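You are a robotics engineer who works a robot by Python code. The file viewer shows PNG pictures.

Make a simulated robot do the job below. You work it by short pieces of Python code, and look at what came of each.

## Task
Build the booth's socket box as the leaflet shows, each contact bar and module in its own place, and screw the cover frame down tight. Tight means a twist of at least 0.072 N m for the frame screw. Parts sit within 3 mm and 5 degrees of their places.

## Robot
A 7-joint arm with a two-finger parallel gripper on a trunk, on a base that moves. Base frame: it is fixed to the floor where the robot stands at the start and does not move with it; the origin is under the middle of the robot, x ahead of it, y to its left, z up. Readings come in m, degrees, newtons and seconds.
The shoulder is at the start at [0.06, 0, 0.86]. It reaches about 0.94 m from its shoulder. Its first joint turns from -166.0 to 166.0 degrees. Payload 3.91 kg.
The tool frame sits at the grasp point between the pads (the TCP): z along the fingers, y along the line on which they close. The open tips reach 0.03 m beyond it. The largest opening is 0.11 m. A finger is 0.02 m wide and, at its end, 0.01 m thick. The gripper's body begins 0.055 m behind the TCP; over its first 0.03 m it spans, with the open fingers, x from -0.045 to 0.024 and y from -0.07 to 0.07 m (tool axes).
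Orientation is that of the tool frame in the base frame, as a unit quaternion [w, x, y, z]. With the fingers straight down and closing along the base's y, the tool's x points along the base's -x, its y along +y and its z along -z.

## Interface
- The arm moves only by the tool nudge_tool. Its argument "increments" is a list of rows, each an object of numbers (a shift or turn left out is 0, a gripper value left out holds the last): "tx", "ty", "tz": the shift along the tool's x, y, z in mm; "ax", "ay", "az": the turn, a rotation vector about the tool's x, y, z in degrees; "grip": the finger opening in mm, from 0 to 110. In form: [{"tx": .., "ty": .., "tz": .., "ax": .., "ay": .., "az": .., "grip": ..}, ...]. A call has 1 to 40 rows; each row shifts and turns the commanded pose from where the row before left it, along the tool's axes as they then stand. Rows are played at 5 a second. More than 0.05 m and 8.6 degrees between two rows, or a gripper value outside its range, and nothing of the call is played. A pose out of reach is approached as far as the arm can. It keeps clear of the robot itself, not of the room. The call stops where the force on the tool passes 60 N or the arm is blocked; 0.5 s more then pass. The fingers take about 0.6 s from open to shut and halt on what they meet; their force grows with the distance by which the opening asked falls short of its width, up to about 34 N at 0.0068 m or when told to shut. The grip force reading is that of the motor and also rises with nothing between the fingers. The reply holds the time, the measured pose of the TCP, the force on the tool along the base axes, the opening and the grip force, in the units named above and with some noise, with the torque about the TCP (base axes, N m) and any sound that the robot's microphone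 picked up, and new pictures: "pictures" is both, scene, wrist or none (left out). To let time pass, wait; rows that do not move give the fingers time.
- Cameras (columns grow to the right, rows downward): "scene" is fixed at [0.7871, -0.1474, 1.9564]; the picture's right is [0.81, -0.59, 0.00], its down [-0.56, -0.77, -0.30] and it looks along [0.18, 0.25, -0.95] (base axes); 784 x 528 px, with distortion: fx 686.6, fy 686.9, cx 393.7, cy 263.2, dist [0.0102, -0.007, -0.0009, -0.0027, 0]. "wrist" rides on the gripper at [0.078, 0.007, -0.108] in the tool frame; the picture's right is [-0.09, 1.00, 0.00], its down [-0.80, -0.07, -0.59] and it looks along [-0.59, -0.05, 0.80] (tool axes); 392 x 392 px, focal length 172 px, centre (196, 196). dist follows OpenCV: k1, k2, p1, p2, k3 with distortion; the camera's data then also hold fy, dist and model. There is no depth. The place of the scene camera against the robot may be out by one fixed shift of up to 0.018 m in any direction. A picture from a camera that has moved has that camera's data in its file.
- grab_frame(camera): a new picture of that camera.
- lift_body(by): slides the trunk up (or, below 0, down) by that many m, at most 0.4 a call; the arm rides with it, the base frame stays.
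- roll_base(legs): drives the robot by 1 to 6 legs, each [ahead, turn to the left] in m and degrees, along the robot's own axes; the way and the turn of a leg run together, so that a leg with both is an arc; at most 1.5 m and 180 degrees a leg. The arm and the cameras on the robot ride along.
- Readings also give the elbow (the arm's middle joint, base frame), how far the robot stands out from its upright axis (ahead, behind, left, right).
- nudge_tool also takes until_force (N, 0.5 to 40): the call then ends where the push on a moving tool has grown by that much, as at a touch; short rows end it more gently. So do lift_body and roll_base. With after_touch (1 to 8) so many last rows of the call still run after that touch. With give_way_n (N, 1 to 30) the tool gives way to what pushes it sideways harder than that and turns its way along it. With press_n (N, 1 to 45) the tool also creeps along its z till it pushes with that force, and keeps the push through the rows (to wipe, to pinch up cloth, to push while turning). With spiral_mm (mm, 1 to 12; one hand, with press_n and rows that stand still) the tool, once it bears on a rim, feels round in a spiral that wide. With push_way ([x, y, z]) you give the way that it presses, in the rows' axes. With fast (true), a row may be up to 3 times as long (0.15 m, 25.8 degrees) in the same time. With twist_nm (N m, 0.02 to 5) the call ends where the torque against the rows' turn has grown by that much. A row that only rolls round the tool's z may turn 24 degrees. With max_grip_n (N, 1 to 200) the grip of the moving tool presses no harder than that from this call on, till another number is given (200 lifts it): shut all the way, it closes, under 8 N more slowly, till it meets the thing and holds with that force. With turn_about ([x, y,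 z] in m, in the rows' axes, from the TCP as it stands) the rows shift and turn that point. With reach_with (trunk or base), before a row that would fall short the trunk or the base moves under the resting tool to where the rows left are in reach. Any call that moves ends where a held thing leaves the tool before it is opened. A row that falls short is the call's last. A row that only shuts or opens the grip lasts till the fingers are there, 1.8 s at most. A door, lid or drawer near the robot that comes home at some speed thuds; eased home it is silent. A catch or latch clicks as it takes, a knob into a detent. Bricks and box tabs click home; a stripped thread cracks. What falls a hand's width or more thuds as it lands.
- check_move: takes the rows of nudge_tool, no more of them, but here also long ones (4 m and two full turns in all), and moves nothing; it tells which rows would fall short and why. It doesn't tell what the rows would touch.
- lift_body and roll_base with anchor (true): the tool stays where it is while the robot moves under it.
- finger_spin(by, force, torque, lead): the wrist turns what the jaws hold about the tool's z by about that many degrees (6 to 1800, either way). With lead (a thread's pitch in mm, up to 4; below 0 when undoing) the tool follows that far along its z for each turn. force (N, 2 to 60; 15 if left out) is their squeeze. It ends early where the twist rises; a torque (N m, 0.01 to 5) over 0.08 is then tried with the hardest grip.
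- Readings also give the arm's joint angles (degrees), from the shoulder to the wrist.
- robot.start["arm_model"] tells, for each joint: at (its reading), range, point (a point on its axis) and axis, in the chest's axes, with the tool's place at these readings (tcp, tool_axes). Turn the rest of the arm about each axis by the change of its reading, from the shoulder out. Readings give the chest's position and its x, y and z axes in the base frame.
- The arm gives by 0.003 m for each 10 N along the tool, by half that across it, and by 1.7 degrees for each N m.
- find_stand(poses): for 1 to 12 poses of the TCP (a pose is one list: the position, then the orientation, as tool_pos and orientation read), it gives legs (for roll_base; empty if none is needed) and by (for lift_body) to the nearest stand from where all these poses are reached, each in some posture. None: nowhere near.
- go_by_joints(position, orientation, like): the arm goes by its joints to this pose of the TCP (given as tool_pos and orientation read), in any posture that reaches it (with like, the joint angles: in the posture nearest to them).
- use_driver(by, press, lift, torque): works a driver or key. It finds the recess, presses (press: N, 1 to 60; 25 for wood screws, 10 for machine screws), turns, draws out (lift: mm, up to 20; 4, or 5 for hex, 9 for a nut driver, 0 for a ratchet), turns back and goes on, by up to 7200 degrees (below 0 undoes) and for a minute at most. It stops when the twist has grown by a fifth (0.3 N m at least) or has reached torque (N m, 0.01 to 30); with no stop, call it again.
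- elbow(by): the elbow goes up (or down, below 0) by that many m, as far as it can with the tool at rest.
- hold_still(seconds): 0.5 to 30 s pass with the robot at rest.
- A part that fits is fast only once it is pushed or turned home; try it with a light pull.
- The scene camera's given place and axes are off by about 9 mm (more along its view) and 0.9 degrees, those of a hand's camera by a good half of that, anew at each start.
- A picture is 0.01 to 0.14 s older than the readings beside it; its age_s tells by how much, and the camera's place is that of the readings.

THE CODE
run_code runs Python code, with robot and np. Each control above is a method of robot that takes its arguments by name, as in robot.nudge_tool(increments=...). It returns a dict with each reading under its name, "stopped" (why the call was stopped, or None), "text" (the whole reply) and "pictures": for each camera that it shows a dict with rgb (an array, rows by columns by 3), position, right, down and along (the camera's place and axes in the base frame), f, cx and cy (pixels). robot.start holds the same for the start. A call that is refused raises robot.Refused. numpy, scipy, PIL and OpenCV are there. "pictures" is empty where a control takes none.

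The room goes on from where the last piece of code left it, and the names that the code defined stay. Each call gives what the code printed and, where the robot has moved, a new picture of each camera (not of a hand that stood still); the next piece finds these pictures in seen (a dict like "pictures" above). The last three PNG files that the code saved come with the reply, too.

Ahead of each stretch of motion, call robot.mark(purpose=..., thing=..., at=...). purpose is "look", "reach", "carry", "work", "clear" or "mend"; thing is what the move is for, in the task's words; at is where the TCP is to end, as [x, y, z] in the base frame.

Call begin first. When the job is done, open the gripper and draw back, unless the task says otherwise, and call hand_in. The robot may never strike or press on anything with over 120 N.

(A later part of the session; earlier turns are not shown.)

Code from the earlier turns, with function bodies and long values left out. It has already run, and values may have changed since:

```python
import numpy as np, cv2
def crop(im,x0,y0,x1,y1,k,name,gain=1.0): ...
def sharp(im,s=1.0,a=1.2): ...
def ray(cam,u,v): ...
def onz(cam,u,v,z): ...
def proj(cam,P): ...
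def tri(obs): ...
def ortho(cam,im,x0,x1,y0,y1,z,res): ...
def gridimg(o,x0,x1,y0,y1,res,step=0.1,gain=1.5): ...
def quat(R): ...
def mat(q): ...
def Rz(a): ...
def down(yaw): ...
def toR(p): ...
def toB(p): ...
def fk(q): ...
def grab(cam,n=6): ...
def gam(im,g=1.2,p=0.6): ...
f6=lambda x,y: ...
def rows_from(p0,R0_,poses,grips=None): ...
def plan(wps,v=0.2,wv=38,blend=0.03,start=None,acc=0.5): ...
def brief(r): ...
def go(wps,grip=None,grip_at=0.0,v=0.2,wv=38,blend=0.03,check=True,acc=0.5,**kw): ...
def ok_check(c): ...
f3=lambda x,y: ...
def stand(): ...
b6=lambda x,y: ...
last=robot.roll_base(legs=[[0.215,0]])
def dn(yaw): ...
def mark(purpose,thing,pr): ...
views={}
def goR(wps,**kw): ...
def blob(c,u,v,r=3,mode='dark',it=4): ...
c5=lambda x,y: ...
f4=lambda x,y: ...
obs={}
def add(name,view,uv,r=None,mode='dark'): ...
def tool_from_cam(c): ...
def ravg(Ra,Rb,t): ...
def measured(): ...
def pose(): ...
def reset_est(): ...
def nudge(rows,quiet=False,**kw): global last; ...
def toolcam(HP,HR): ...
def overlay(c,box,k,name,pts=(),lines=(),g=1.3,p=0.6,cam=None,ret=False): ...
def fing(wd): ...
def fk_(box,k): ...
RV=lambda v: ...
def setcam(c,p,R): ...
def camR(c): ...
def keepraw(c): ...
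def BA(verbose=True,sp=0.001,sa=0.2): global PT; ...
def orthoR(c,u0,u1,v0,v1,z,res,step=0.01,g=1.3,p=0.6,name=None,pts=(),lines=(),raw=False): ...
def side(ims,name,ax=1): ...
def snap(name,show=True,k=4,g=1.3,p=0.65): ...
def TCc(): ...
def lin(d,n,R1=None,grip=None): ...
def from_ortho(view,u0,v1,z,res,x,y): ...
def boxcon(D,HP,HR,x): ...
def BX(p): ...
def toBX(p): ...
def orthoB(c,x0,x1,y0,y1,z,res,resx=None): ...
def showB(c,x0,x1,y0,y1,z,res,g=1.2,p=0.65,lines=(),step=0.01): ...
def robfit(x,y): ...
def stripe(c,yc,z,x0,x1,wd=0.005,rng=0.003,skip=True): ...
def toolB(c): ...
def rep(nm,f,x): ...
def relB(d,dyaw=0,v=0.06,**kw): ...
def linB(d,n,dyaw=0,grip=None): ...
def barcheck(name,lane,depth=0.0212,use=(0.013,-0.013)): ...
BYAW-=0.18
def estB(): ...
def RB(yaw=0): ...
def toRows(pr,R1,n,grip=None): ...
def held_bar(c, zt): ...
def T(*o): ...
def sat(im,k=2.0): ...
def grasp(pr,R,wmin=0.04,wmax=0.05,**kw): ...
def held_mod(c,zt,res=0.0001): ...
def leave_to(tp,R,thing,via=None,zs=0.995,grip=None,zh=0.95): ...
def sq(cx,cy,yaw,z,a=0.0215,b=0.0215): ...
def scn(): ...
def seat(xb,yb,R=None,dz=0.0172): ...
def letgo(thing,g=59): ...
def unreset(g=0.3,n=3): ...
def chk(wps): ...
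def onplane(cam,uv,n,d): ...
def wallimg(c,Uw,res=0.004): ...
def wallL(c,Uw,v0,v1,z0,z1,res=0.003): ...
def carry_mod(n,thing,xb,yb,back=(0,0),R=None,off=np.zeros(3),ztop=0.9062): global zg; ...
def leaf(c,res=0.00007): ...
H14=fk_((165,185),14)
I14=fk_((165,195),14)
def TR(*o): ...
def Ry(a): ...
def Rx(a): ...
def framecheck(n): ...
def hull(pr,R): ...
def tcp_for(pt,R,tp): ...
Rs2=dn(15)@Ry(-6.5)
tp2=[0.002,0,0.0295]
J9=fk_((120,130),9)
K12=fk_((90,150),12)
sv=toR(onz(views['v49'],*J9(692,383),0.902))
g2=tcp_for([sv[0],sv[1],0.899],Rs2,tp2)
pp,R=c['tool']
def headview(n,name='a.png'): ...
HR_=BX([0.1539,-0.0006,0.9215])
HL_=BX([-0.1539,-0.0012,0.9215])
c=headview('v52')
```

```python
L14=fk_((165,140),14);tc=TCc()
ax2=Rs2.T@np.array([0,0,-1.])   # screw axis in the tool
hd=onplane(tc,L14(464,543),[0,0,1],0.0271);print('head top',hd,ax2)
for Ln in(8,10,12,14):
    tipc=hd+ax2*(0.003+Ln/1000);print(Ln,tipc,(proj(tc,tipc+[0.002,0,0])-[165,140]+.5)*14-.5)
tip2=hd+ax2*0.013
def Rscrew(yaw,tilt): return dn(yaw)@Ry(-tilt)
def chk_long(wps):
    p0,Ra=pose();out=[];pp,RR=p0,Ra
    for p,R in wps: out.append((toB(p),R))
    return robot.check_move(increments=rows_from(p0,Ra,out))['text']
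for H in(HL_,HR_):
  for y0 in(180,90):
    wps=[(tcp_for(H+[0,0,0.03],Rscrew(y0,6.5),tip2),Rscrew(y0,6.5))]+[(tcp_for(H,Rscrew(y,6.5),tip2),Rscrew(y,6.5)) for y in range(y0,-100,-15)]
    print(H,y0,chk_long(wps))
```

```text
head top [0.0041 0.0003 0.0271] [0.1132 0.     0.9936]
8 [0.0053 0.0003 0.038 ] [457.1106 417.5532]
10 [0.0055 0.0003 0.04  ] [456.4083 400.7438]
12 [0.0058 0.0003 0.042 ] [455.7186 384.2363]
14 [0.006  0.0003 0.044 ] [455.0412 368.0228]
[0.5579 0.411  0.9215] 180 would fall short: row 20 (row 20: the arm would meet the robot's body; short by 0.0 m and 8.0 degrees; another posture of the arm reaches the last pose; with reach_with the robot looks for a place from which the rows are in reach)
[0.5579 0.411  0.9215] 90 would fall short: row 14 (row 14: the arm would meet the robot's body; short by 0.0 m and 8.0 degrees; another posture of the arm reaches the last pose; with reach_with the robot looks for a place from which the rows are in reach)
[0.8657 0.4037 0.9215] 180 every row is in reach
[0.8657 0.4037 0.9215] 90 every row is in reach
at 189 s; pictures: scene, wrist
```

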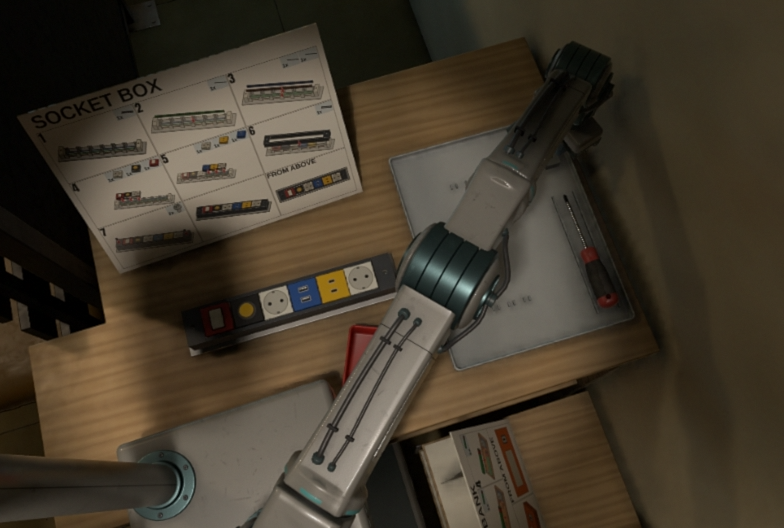

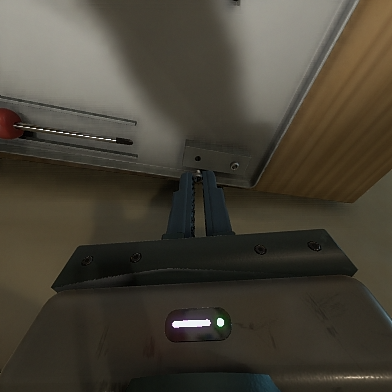

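```python
tip2=np.array([0.0053,0.0006,0.038]);Ri=Rscrew(180+BYAW,6.5)
t_=tcp_for(HL_+[0,0,0.012],Ri,tip2);p_=toR(pose()[0])
mark('carry','frame screw',tcp_for(HL_-[0,0,0.003],Ri,tip2))
goR([(p_+[-0.04,-0.015,0.03],pose()[1]),([t_[0],t_[1],1.0],Ri),(t_,Ri)],v=0.18,wv=40,blend=0.025,acc=0.35)
c=snap('v53',show=False);pp,R=c['tool'];print('tip',toBX(toR(pp+R@tip2)))
overlay(c,(165,135,235,205),14,'a.png',pts=[pp+R@tip2,toB(HL_)],g=2.5)
side([showB(c,-0.18,-0.10,-0.032,0.032,0.9215,0.00007,g=2.5)],'b.png')
```

```text
t 194.4 room [0.5576 0.4115 0.9721] yawR 178.52 z [-0.1191  0.0009 -0.9929] F [0.7 0.  0.4] T [0.007 0.044 0.02 ] w 0.0075 gf 34.0 q [-60.8, 33.6, 42.1, 130.8, -35.8, 26.3, -48.1]  
  >> joints allow a turn about the tool's z of : [220.0, -150.0]
  >> stops so far : 1
   est [0.5573 0.4114 0.9719] innov mm [ 1.3 -1.3  0.3] deg [-0.07  0.29 -0.01] chest z 1.1613
tip [-0.1528 -0.0025  0.9338]
at 194 s; pictures: scene, wrist, a.png, b.png
```

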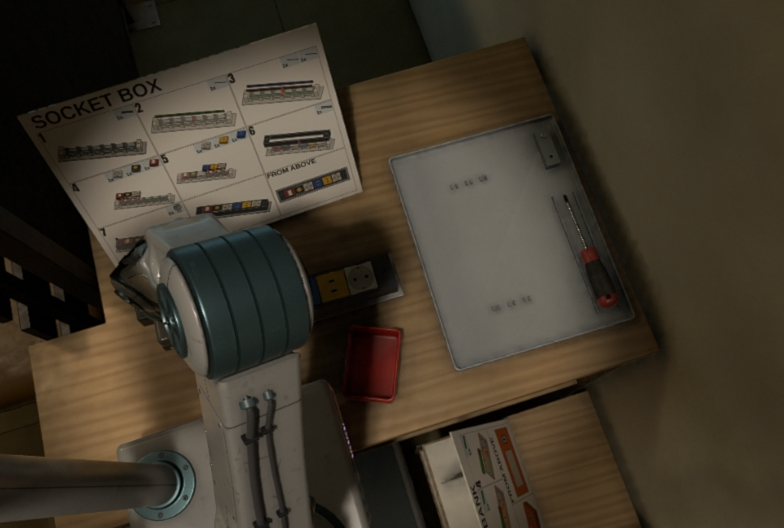

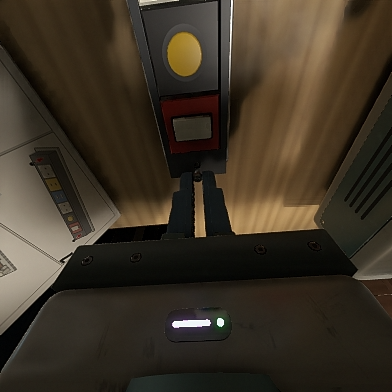

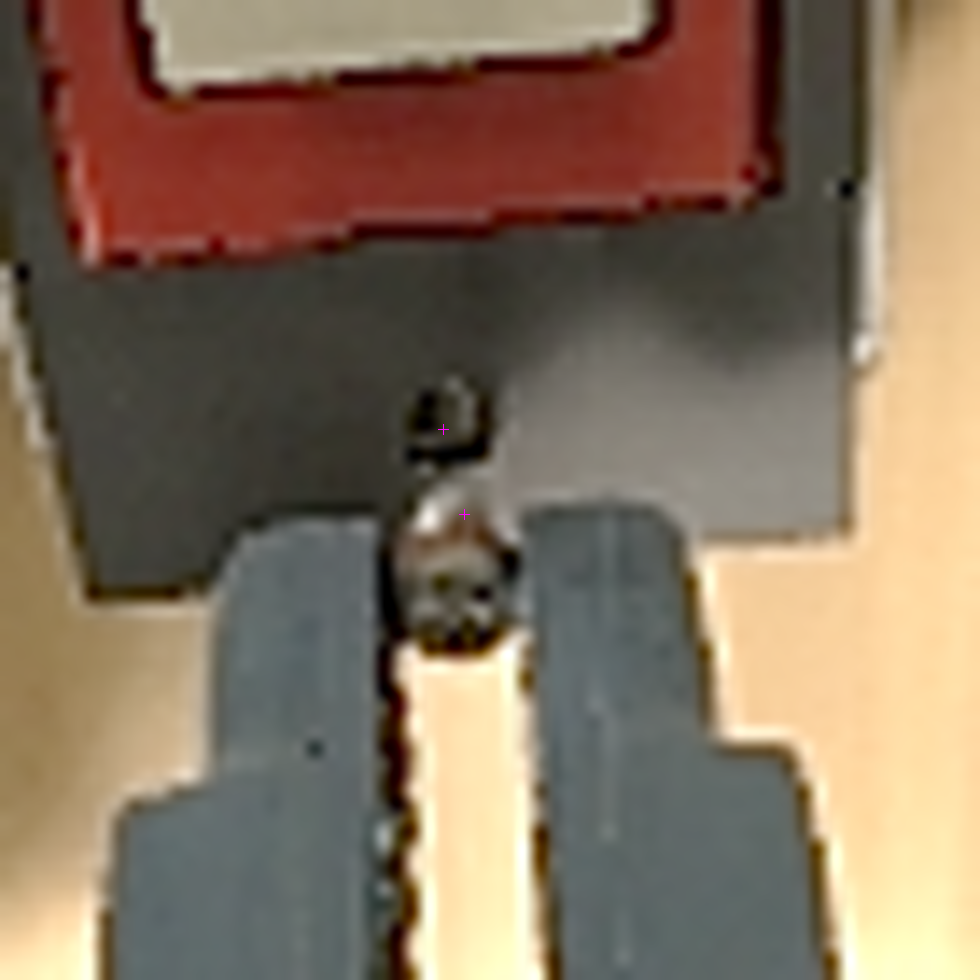

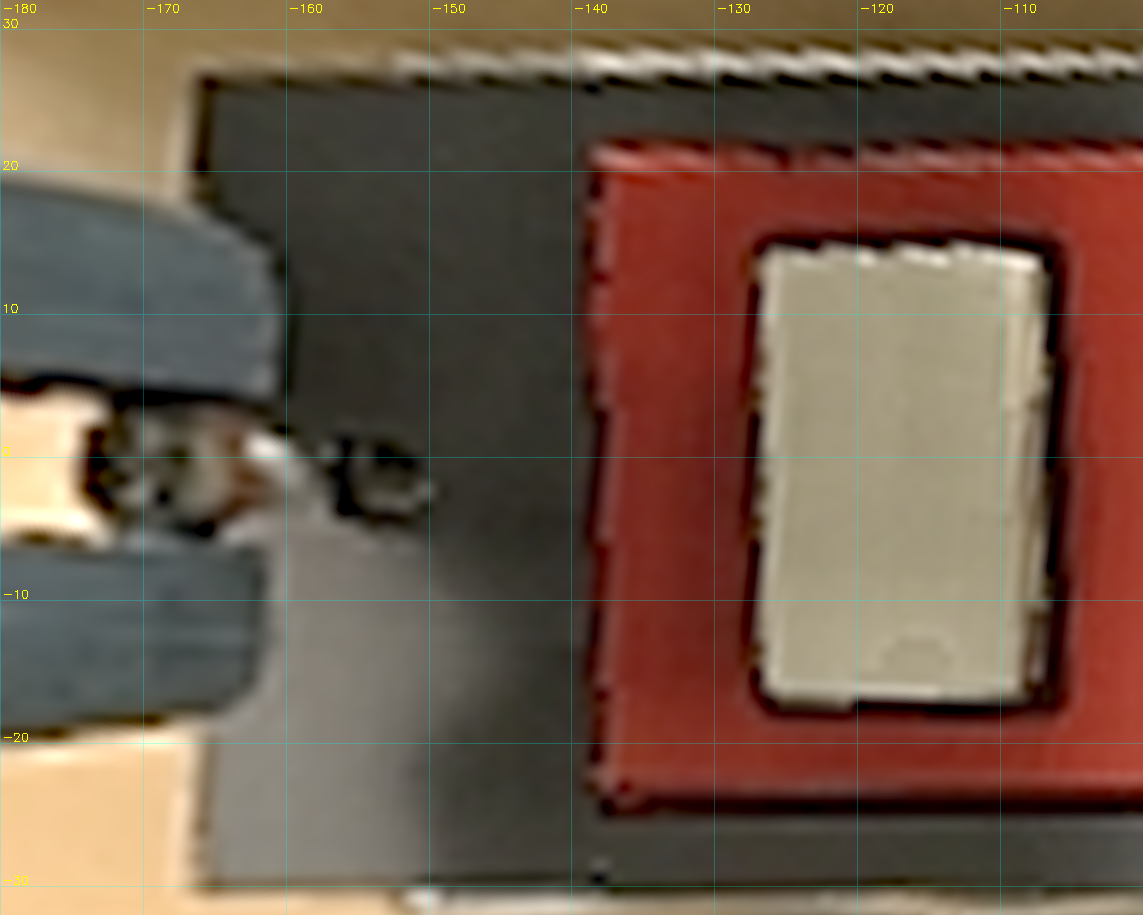

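```python
views['v53']['rgb']=grab('wrist',20)['rgb']
def zoom(v,g,box=(184,158,212,188),k=18):
    im=overlay(views[v],box,k,None,g=g,ret=True,cam=TCc(),pts=[[0.0041,0.0003,0.0271]]);return im
side([zoom('v51',2),zoom('v52',1.8),zoom('v53',2.6)],'a.png')
for v in('v52','v53'):
    print(v);print(views[v]['rgb'][166:186,190:206].mean(2).round().astype(int))
```

```text
v52
[[ 57  57  54  53  49  48  48  47  47  46  46  45  45  45  45  44]
 [ 39  44  44  50  51  52  50  49  47  47  46  46  45  44  44  44]
 [ 35  33  31  30  27  28  29  31  39  47  51  54  53  51  47  47]
 [ 36  33  32  31  30  27  18  12  17   2   2   1  17  24  35  45]
 [ 39  34  34  32  31  34  41  98 137  65   1   4   2   0   0   0]
 [ 42  44  45  42  38  29  26  81 140 120  12   2  30  35  41  40]
 [ 37  37  37  33  30  21  40  57  96 102  35   0  27  35  36  36]
 [ 38  34  46  44  46  49  46  48  45  39  34  12  21  34  34  36]
 [ 38  35  47  40  44  43  49  58  61  51  39  39  25  34  34  36]
 [ 37  40  36  35  42  47  69  85 109 120  80  56  27  33  35  36]
 [ 37  44  21  31  34  38  20  23  17  51  54  62  26  34  34  34]
 [ 37  40   9  16  25  29  27   0   0   0   7  34   1  36  33  34]
 [ 38  39   1  10  25   8  30   0  18  17   0  26   0  38  33  35]
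 [ 37  43   7   0  26  35  39   0   8   4   6  25   7  35  34  35]
 [ 37  42  28  11  24  42  33   0   6   3  17  21  42  32  33  35]
 [ 35  45  42  14   1  32  21   0  12  21  27  36  31  32  34  34]
 [ 36  44  30  15   5   5  20  22  28  26  12  12  24  31  35  34]
 [ 37  40  17  11  14  12  16  14  11  19  18  18   4  34  34  34]
 [ 36  41   3   5  16  31  30  29  15  28  29  30  12  28  36  34]
 [ 36  50  24  12  24  30  31  31  29  31  31  32  29  26  35  34]]
v53
[[  7   7   6   8   6  11   8   5   3   0  23  29  29  31  30  31]
 [  6   6   6   9   0   0   0   0   0   1  30  28  29  30  31  32]
 [  6   6   6   7   7  20   4  12  21  34  36  30  30  31  32  32]
 [  5   6   6   7   9   7  20  24  26  28  34  31  31  32  33  34]
 [  5   5   7   7   5  26  41  41  26  27  34  33  34  37  38  39]
 [  3   3   6   6   6  72  50  28  18  20  36  36  22  18  12  13]
 [ 27  24   5   5  29  79  40  13  16  12  36  41  14  13  14  16]
 [ 22  22   5   9  18  17  18  14  17   6  13  43  24  15  17  17]
 [ 22  16   1  13  20  20  27  30  31  21   5   1  18  17  18  18]
 [ 21  18   0  15  20  31  32  26  26  26  11   0  14  18  19  18]
 [ 21  18   0   7  10  16   4   9  14  15  10   5  24  19  20  17]
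 [ 22  19   0   4  10  19   9  13   9   0  14  17  29  18  20  20]
 [ 21  24   0   1  19  31  21  13  26  34  13  18  37  18  20  21]
 [ 22  19   1   0  11   7   8  16   2  20   7  13  26  16  22  22]
 [ 23  22   4   0   9   5   8   0   5   0   7  53  58  18  23  22]
 [ 21  21   0  28  69   9   7   4   7  11  61 112  32  15  23  22]
 [ 22  19   1  42  85  83  88  71  73  89  94 101  33  19  24  23]
 [ 23  19   0  38  85  83  82  86  90  88  87 100  13  22  24  23]
 [ 22  23   0   6  76  83  80  81  85  87  85  98  33  22  23  23]
 [ 22  23  10   3  62  82  79  78  83  84  87  94  67  27  23  24]]
at 194 s; pictures: a.png
```

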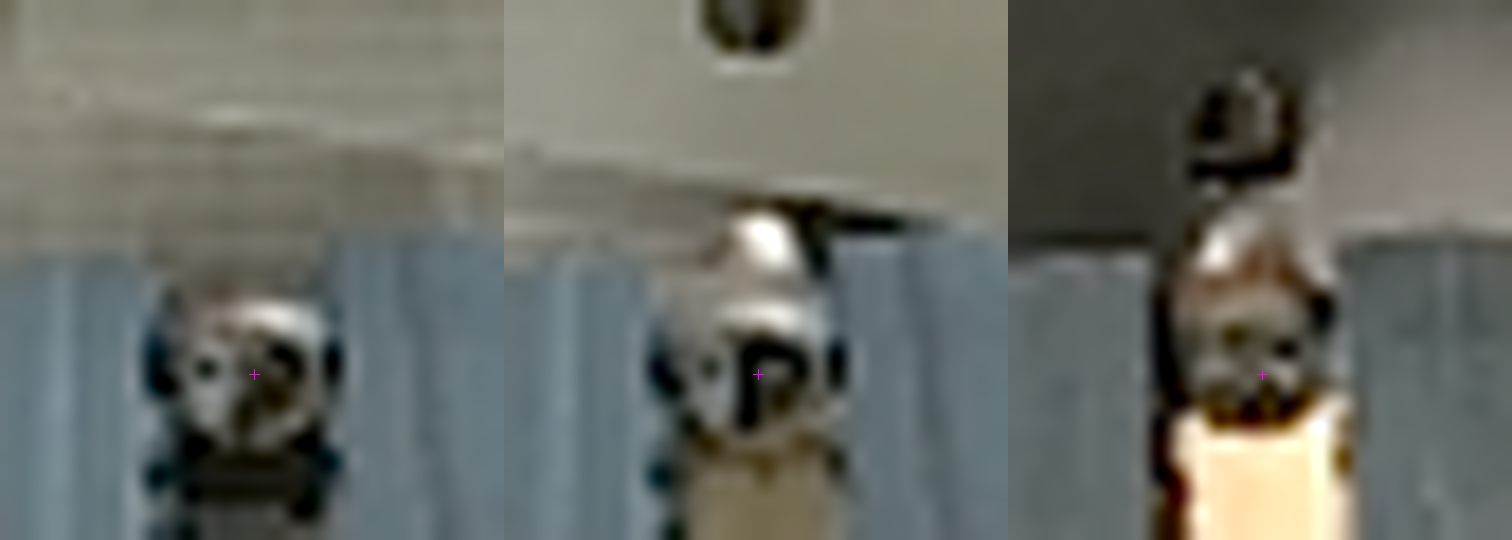

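```python
tip2=np.array([0.0058,0.0001,0.0388])
nudge(linB([-0.0006,0.0,-0.009],2),max_grip_n=14)
def screwview(n,tip,x0,g=2.5):
    c=snap(n,show=False);c['rgb']=grab('wrist',16)['rgb'];pp,R=c['tool'];print('tip',toBX(toR(pp+R@tip)))
    side([zoom(n,g),cv2.resize(showB(c,x0-0.02,x0+0.04,-0.032,0.032,0.9215,0.00012,g=g),(506,540))],'a.png');return c
c=screwview('v54',tip2,-0.154)
```

```text
t 195.3 room [0.5572 0.4105 0.964 ] yawR 178.51 z [-0.1132  0.0017 -0.9936] F [ 0.5 -0.  -0.5] T [ 0.022 -0.003  0.   ] w 0.0077 gf 14.7 q [-62.8, 34.4, 40.0, 130.9, -37.4, 25.0, -46.5]  
  >> joints allow a turn about the tool's z of : [220.0, -150.0]
  >> stops so far : 1
   est [0.5568 0.4112 0.963 ] innov mm [ 0.6 -1.   0.4] deg [ 0.04 -0.09 -0.02] chest z 1.1613
tip [-0.1531 -0.002   0.9241]
at 195 s; pictures: scene, wrist, a.png
```

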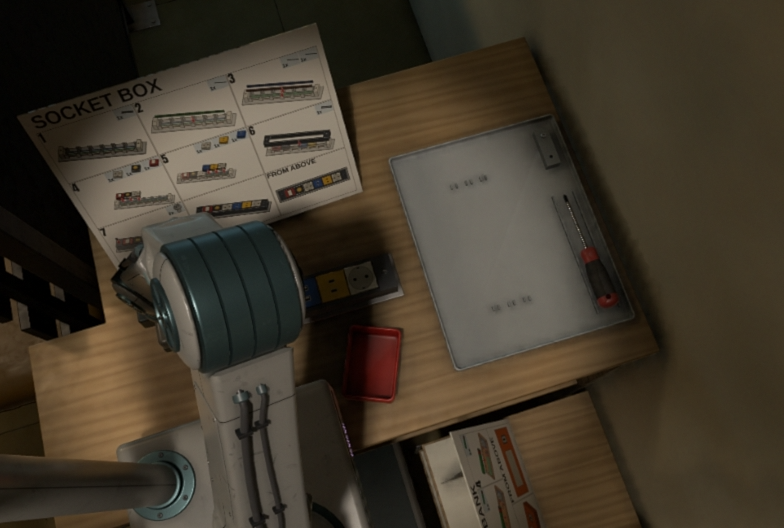

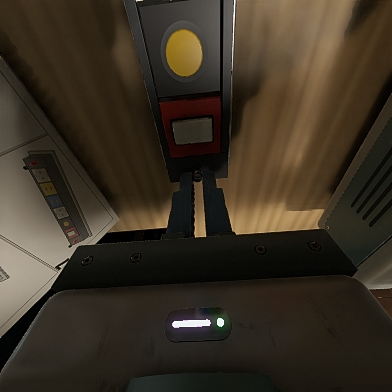

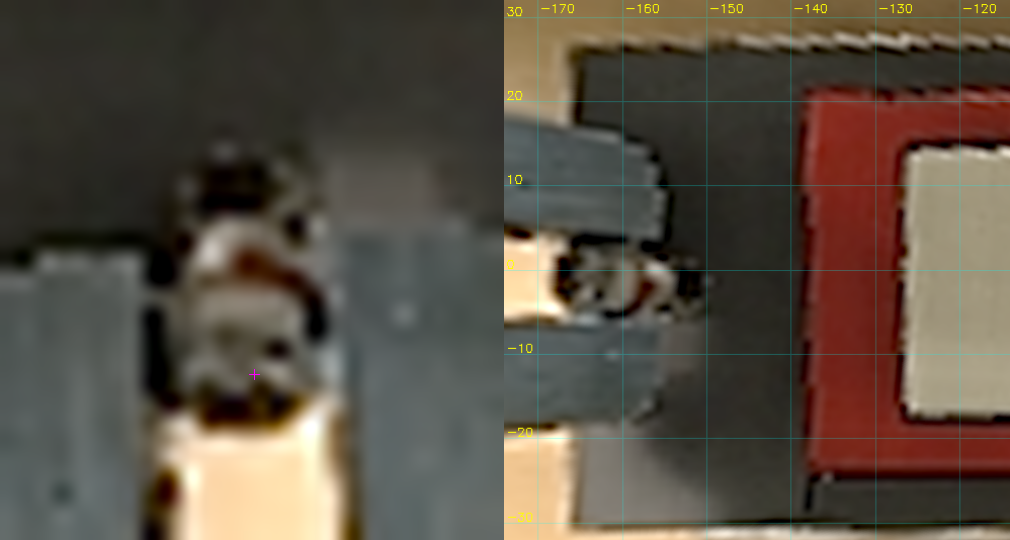

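```python
nudge(linB([-0.0002,0.0001,-0.009],9),until_force=2.5)
c=screwview('v55',tip2,-0.154)
```

```text
t 197.0 room [0.5564 0.4113 0.9596] yawR 178.51 z [-0.1132  0.0017 -0.9936] F [ 1.3  0.2 -0.1] T [ 0.003 -0.041  0.03 ] w 0.0077 gf 15.0 q [-63.6, 34.9, 39.1, 130.8, -38.1, 24.4, -45.9] STOP stopped in row 6: the force on the tool changed by as much as was asked; the commanded pose now lies on the row's line, as far along as the tool got
  >> joints allow a turn about the tool's z of : [220.0, -150.0]
  >> stops so far : 1
  >> stopped in row 6 : the force on the tool changed by as much as was asked; the commanded pose now lies on the row's line, as far along as the tool got
   est [0.5565 0.4115 0.9592] innov mm [-0.1  0.2  5.2] deg [ 0.08 -0.1  -0.01] chest z 1.1612
tip [-0.154  -0.0008  0.92  ]
at 197 s; pictures: scene, wrist, a.png
```

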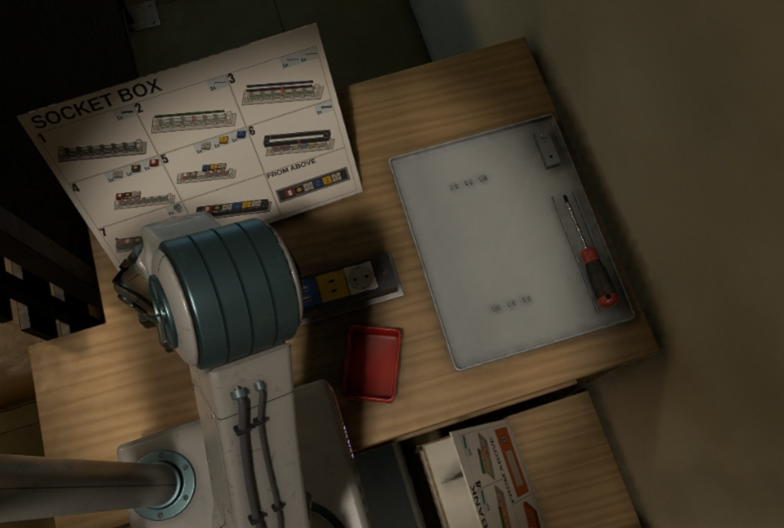

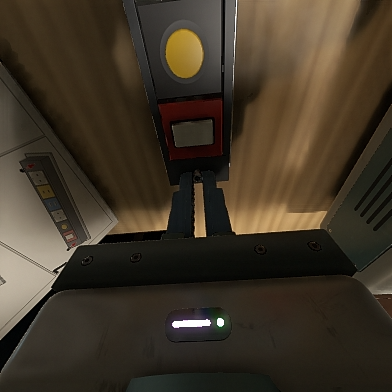

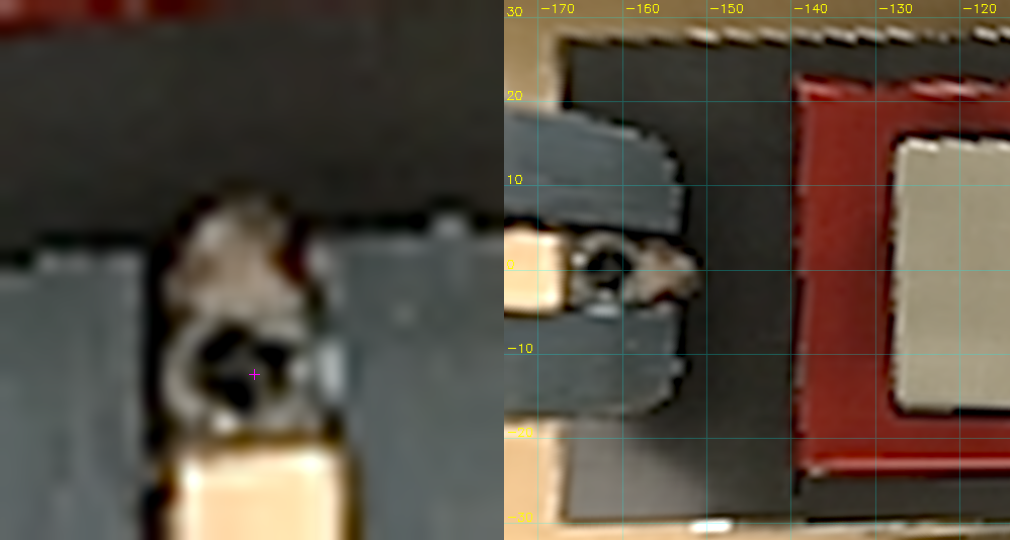

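```python
tip2=np.array([0.0057,0.0,0.038])
mark('work','frame screw',tcp_for(HL_-[0,0,0.003],Rscrew(60,6.5),tip2))
def turnrows(ax,prof): return [dict(ax=float(ax[0]*a),ay=float(ax[1]*a),az=float(ax[2]*a)) for a in prof]
nudge(turnrows(ax2,[3,6]+[8.3]*13+[4]),press_n=2.5,push_way=[float(a) for a in ax2],turn_about=[float(a) for a in tip2])
c=screwview('v56',tip2,-0.164)
```

```text
t 200.6 room [0.5584 0.4124 0.9576] yawR 57.34 z [ 0.0625  0.0987 -0.9931] F [-1.4 -1.6  2.3] T [-0.047  0.048  0.01 ] w 0.0077 gf 14.7 q [-110.6, 28.1, -8.7, 133.0, -2.8, 14.4, 48.3]  
  >> joints allow a turn about the tool's z of : [0.0, -280.0]
  >> stops so far : 1
   est [0.5585 0.4129 0.9578] innov mm [-0.   0.3 -1.4] deg [ 0.09 -0.09 -0.25] chest z 1.1613
tip [-0.154  -0.0004  0.9194]
at 201 s; pictures: scene, wrist, a.png
```

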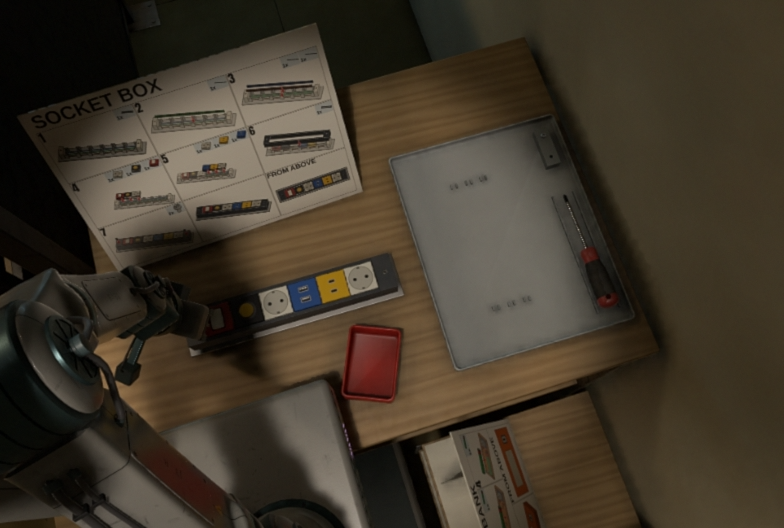

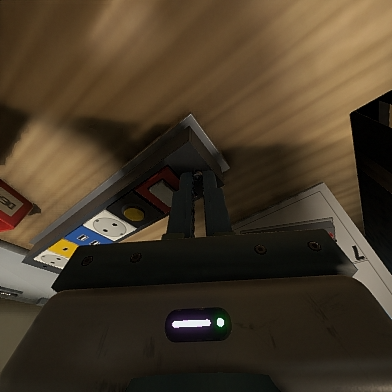

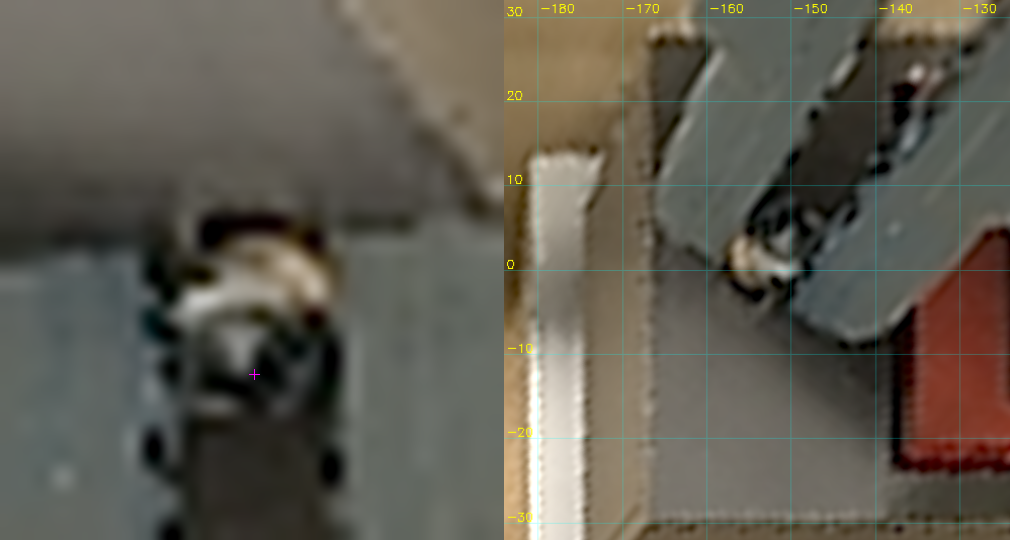

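```python
c=snap('v57',show=False)
c['rgb']=grab('wrist',16)['rgb']
crop(gam(c['rgb'],1.5,0.65),100,80,300,245,6,'a.png')
s=grab('scene',4)
from PIL import Image
Image.fromarray(s['rgb']).resize((1568,1056),Image.LANCZOS).save('b.png')
for a in [20,40,60,90]:
    print(a,robot.check_move(increments=turnrows(ax2,[5]*(a//5)))['text'])
print(robot.start['arm_model'])
```

```text
Traceback (most recent call last):
  File "code86", line 6, in <module>
    Image.fromarray(s['rgb']).resize((1568,1056),Image.LANCZOS).save('b.png')
    ~~~~~~~~~~~~~~~^^^^^^^^^^
TypeError: Cannot handle this data type: (1, 1, 3), <f8
at 201 s; pictures: a.png
```

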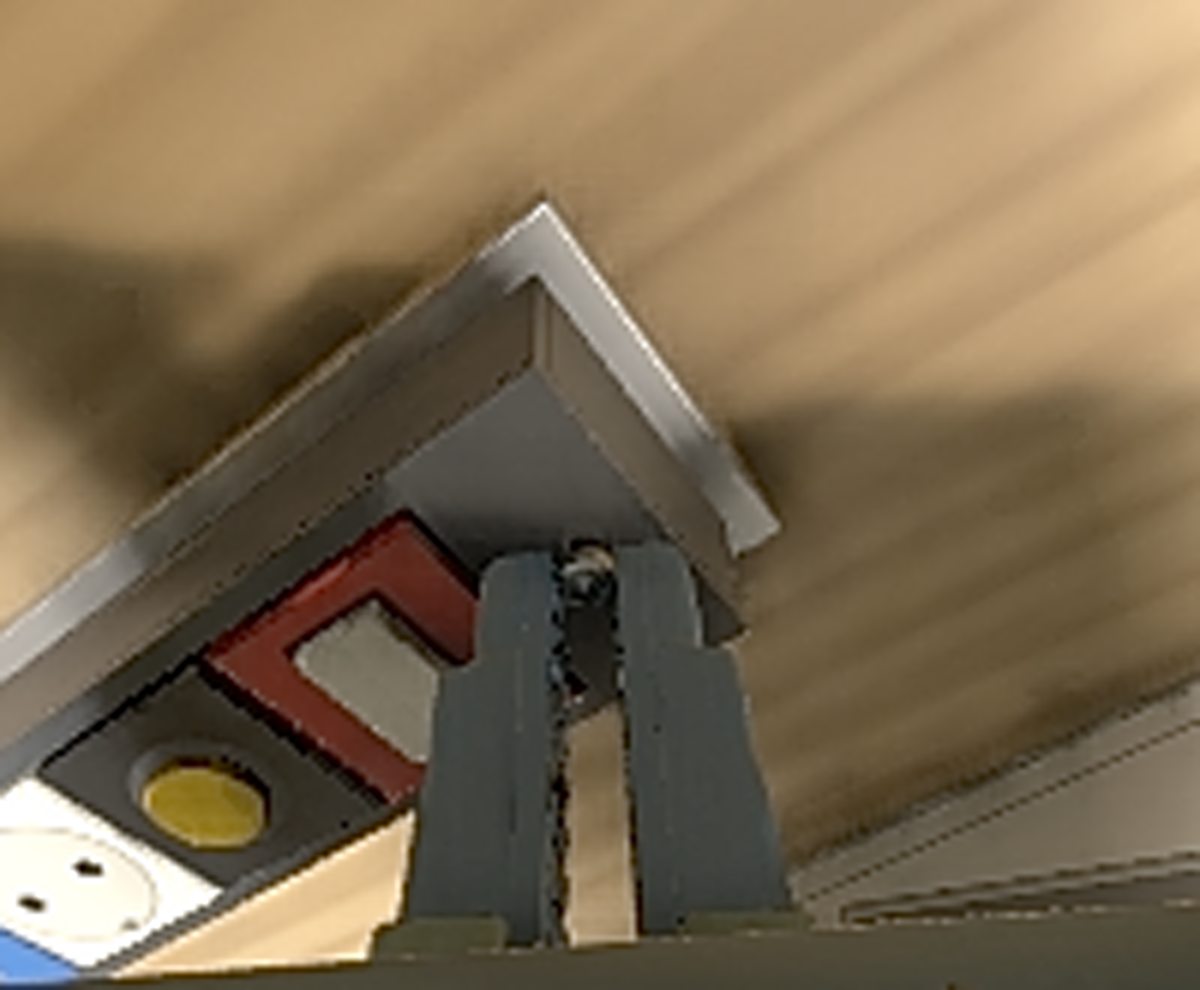

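```python
Image.fromarray(np.clip(s['rgb'],0,255).astype(np.uint8)).resize((1568,1056),Image.LANCZOS).save('b.png')
for a in [20,40,60,90]:
    print(a,robot.check_move(increments=turnrows(ax2,[5]*(a//5)))['text'])
print(robot.start['arm_model'])
side([zoom(v,2.2) for v in ['v54','v55','v56','v57'] if v in views],'a.png')
```

```text
20 every row is in reach
40 every row is in reach
60 every row is in reach
90 every row is in reach
{'at': [11.08, -1.98, -1.64, 77.03, -0.06, 104.97, -12.73], 'range': [[-164.0, 164.0], [-84.0, 118.0], [-147.0, 147.0], [2.0, 147.0], [-164.0, 164.0], [-115.0, 115.0], [-172.0, 172.0]], 'point': [[0.06, 0.0, -0.1599], [0.06, 0.0, 0.0001], [0.0561, 0.0007, 0.114], [0.0839, -0.0059, 0.3811], [0.1799, -0.0276, 0.4466], [0.4042, -0.0783, 0.508], [0.4042, -0.0783, 0.438]], 'axis': [[0.0, 0.0001, -1.0], [0.1921, 0.9814, 0.0001], [-0.034, 0.0066, 0.9994], [0.2201, 0.9755, 0.001], [0.9424, -0.2129, 0.2581], [0.2204, 0.9754, 0.0], [-0.0001, 0.0001, -1.0]], 'slides': [False, False, False, False, False, False, False], 'tcp': [0.4042, -0.0783, 0.303], 'tool_axes': [[-1.0, 0.0001, 0.0001], [0.0001, 1.0, 0.0001], [-0.0001, 0.0001, -1.0]]}
at 201 s; pictures: scene, wrist, b.png
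```

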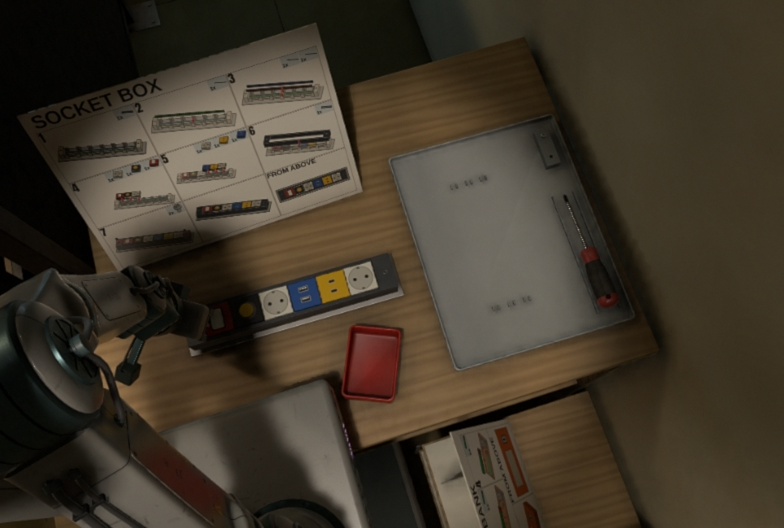

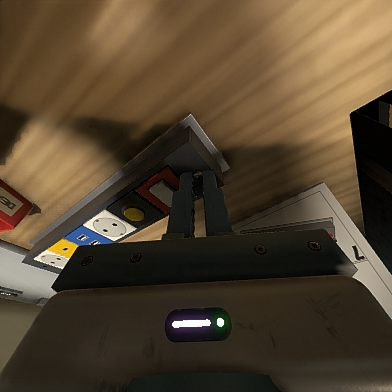

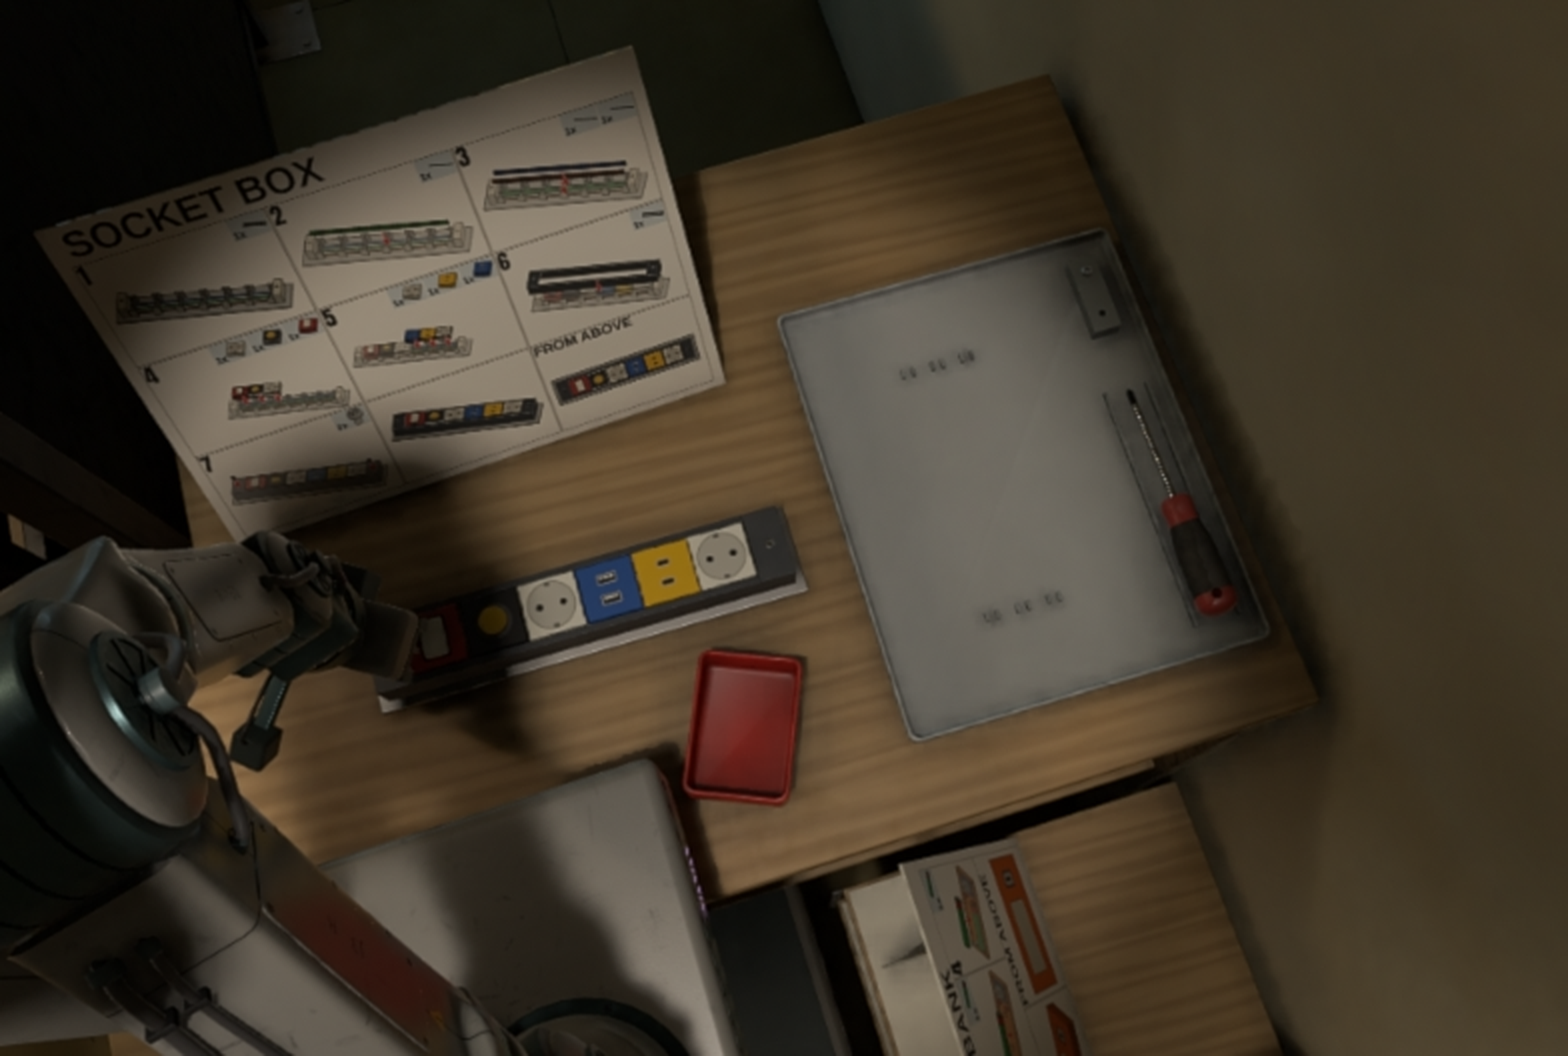

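```python
s=grab('scene',24)
crop(gam(s['rgb'],2.0,0.7),95,190,200,265,14,'b.png')
print(list(views.keys())[-10:])
ims=[zoom(v,2.2) for v in ['v54','v55','v56','v57'] if v in views]
print([i.shape for i in ims])
side(ims[:2],'a.png');side(ims[2:],'c.png')
```

```text
['v48', 'v49', 'v50', 'v51', 'v52', 'v53', 'v54', 'v55', 'v56', 'v57']
[(540, 504, 3), (540, 504, 3), (540, 504, 3), (540, 504, 3)]
at 201 s; pictures: b.png, a.png, c.png
```

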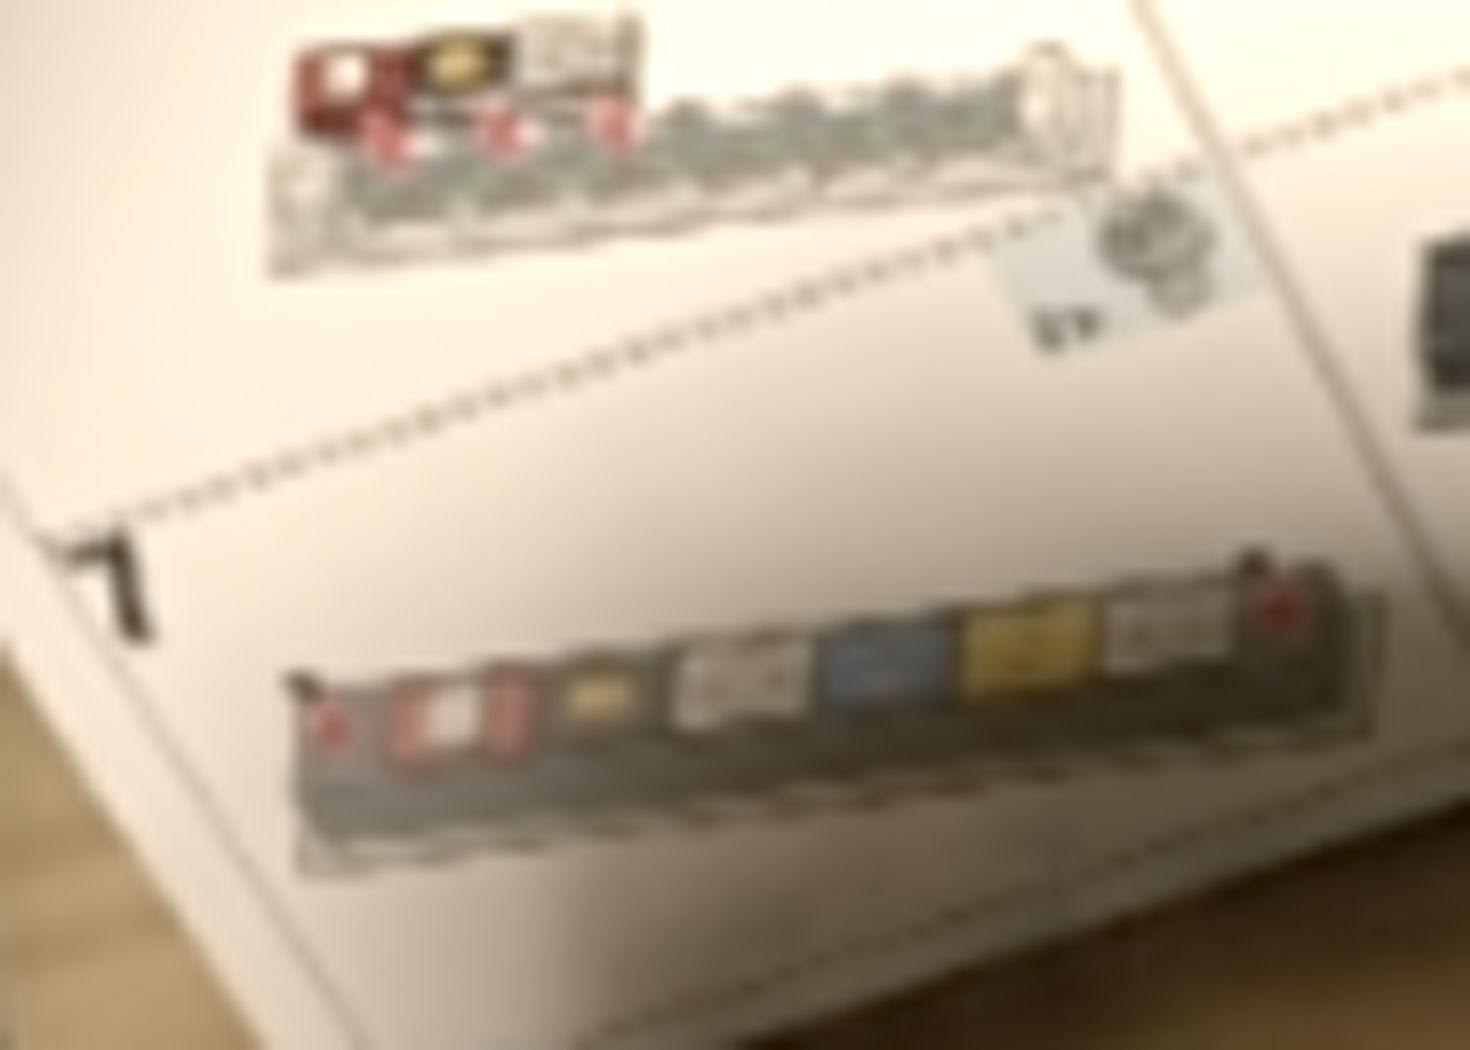

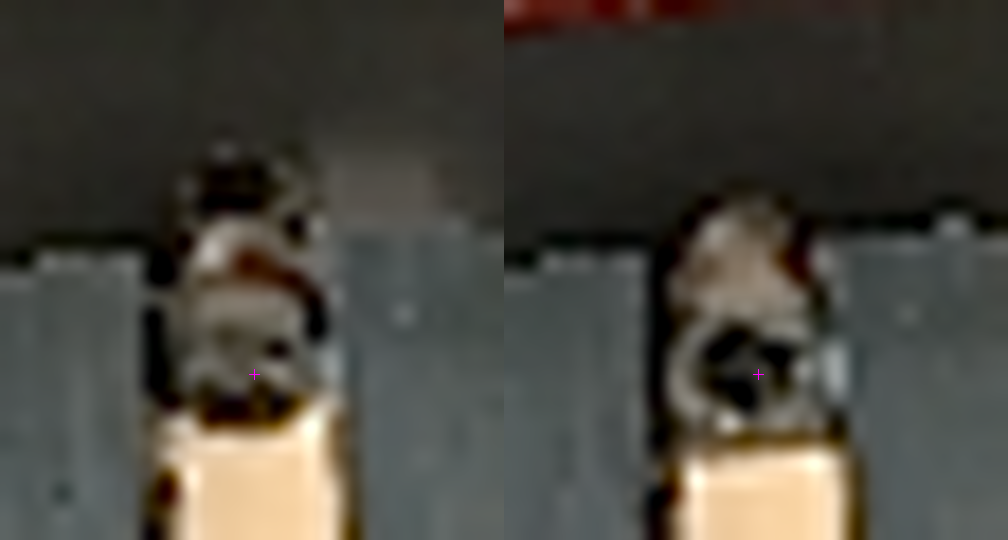

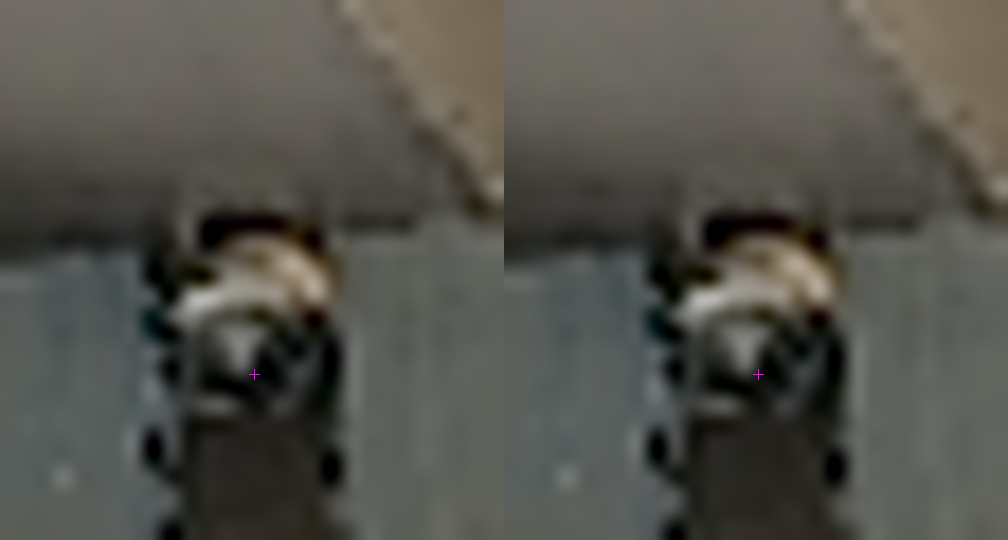

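```python
p_=toR(pose()[0])
mark('work','frame screw',p_+[0,0,0.002])
up=lambda d:dict(tx=float(-ax2[0]*d),tz=float(-ax2[2]*d))
nudge([up(0.6)]*3+[{}]*4)
print(last['text'])
```

```text
t 202.0 room [0.5583 0.4125 0.9576] yawR 57.70 z [ 0.0619  0.0961 -0.9934] F [-0.7  0.3 -3.2] T [-0.07  -0.044  0.   ] w 0.0077 gf 14.4 q [-110.6, 28.1, -8.8, 133.0, -2.9, 14.6, 48.3]  
  >> mean force : [-0.17, -0.33, -2.86]
  >> joints allow a turn about the tool's z of : [0.0, -280.0]
  >> stops so far : 1
   est [0.5585 0.4129 0.9586] innov mm [-0.   0.1 -1.8] deg [-0.15 -0.04  0.28] chest z 1.1612
t: 202.0
tool_pos: [0.6585, 0.2198, 0.9576]
orientation: [0.054, -0.339, 0.939, 0.019]
ft_force: [-0.6, 0.5, -3.2]
mean force: [-0.17, -0.33, -2.86]
wrist_torque: [-0.08, -0.02, 0.0]
gripper_width: 0.0077
grip_force: 14.4
joint angles: [-110.6, 28.1, -8.8, 133.0, -2.9, 14.6, 48.3]
elbow: [0.6054, 0.0583, 1.4791]
joints allow a turn about the tool's z of: [0.0, -280.0]
trunk travel left (down, up): [-0.606, 0.004]
robot x, y, heading: [0.5528, -0.1365, -18.1]
stands out: [0.25, 0.251, 0.418, 0.258]
chest position: [0.5513, -0.1363, 1.1612]
chest axes: [[0.9515, -0.3078, 0.0001], [0.3078, 0.9515, -0.0003], [0.0, 0.0003, 1.0]]
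stops so far: 1
at 202 s; pictures: scene, wrist
```

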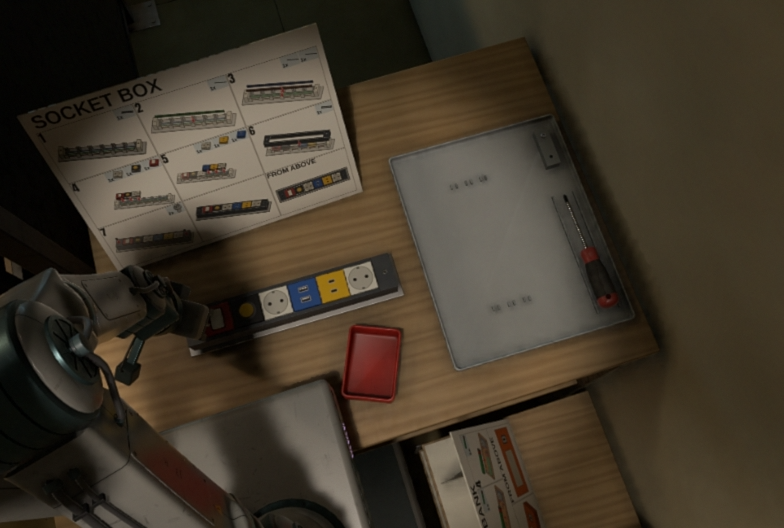

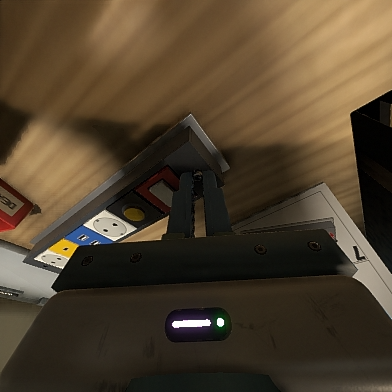

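```python
c=snap('v58',show=False);c['rgb']=grab('wrist',16)['rgb']
pp,R=c['tool'];print(toR(pp))
for hp in ([0.0041,0.0003,0.0271],[0.0048,0.0003,0.0274]):
    print(hp,toR(pp+R@np.array(hp)))
overlay(c,(184,158,212,188),24,'a.png',g=2.2,cam=TCc(),pts=[[0.0048+0.004*np.cos(a)*0.9936,0.0003+0.004*np.sin(a),0.0274-0.004*np.cos(a)*0.1132] for a in np.arange(0,6.28,0.5236)])
```

```text
[0.5585 0.413  0.9577]
[0.0041, 0.0003, 0.0271] [0.5578 0.4123 0.9303]
[0.0048, 0.0003, 0.0274] [0.5575 0.4117 0.93  ]
at 202 s; pictures: a.png
```

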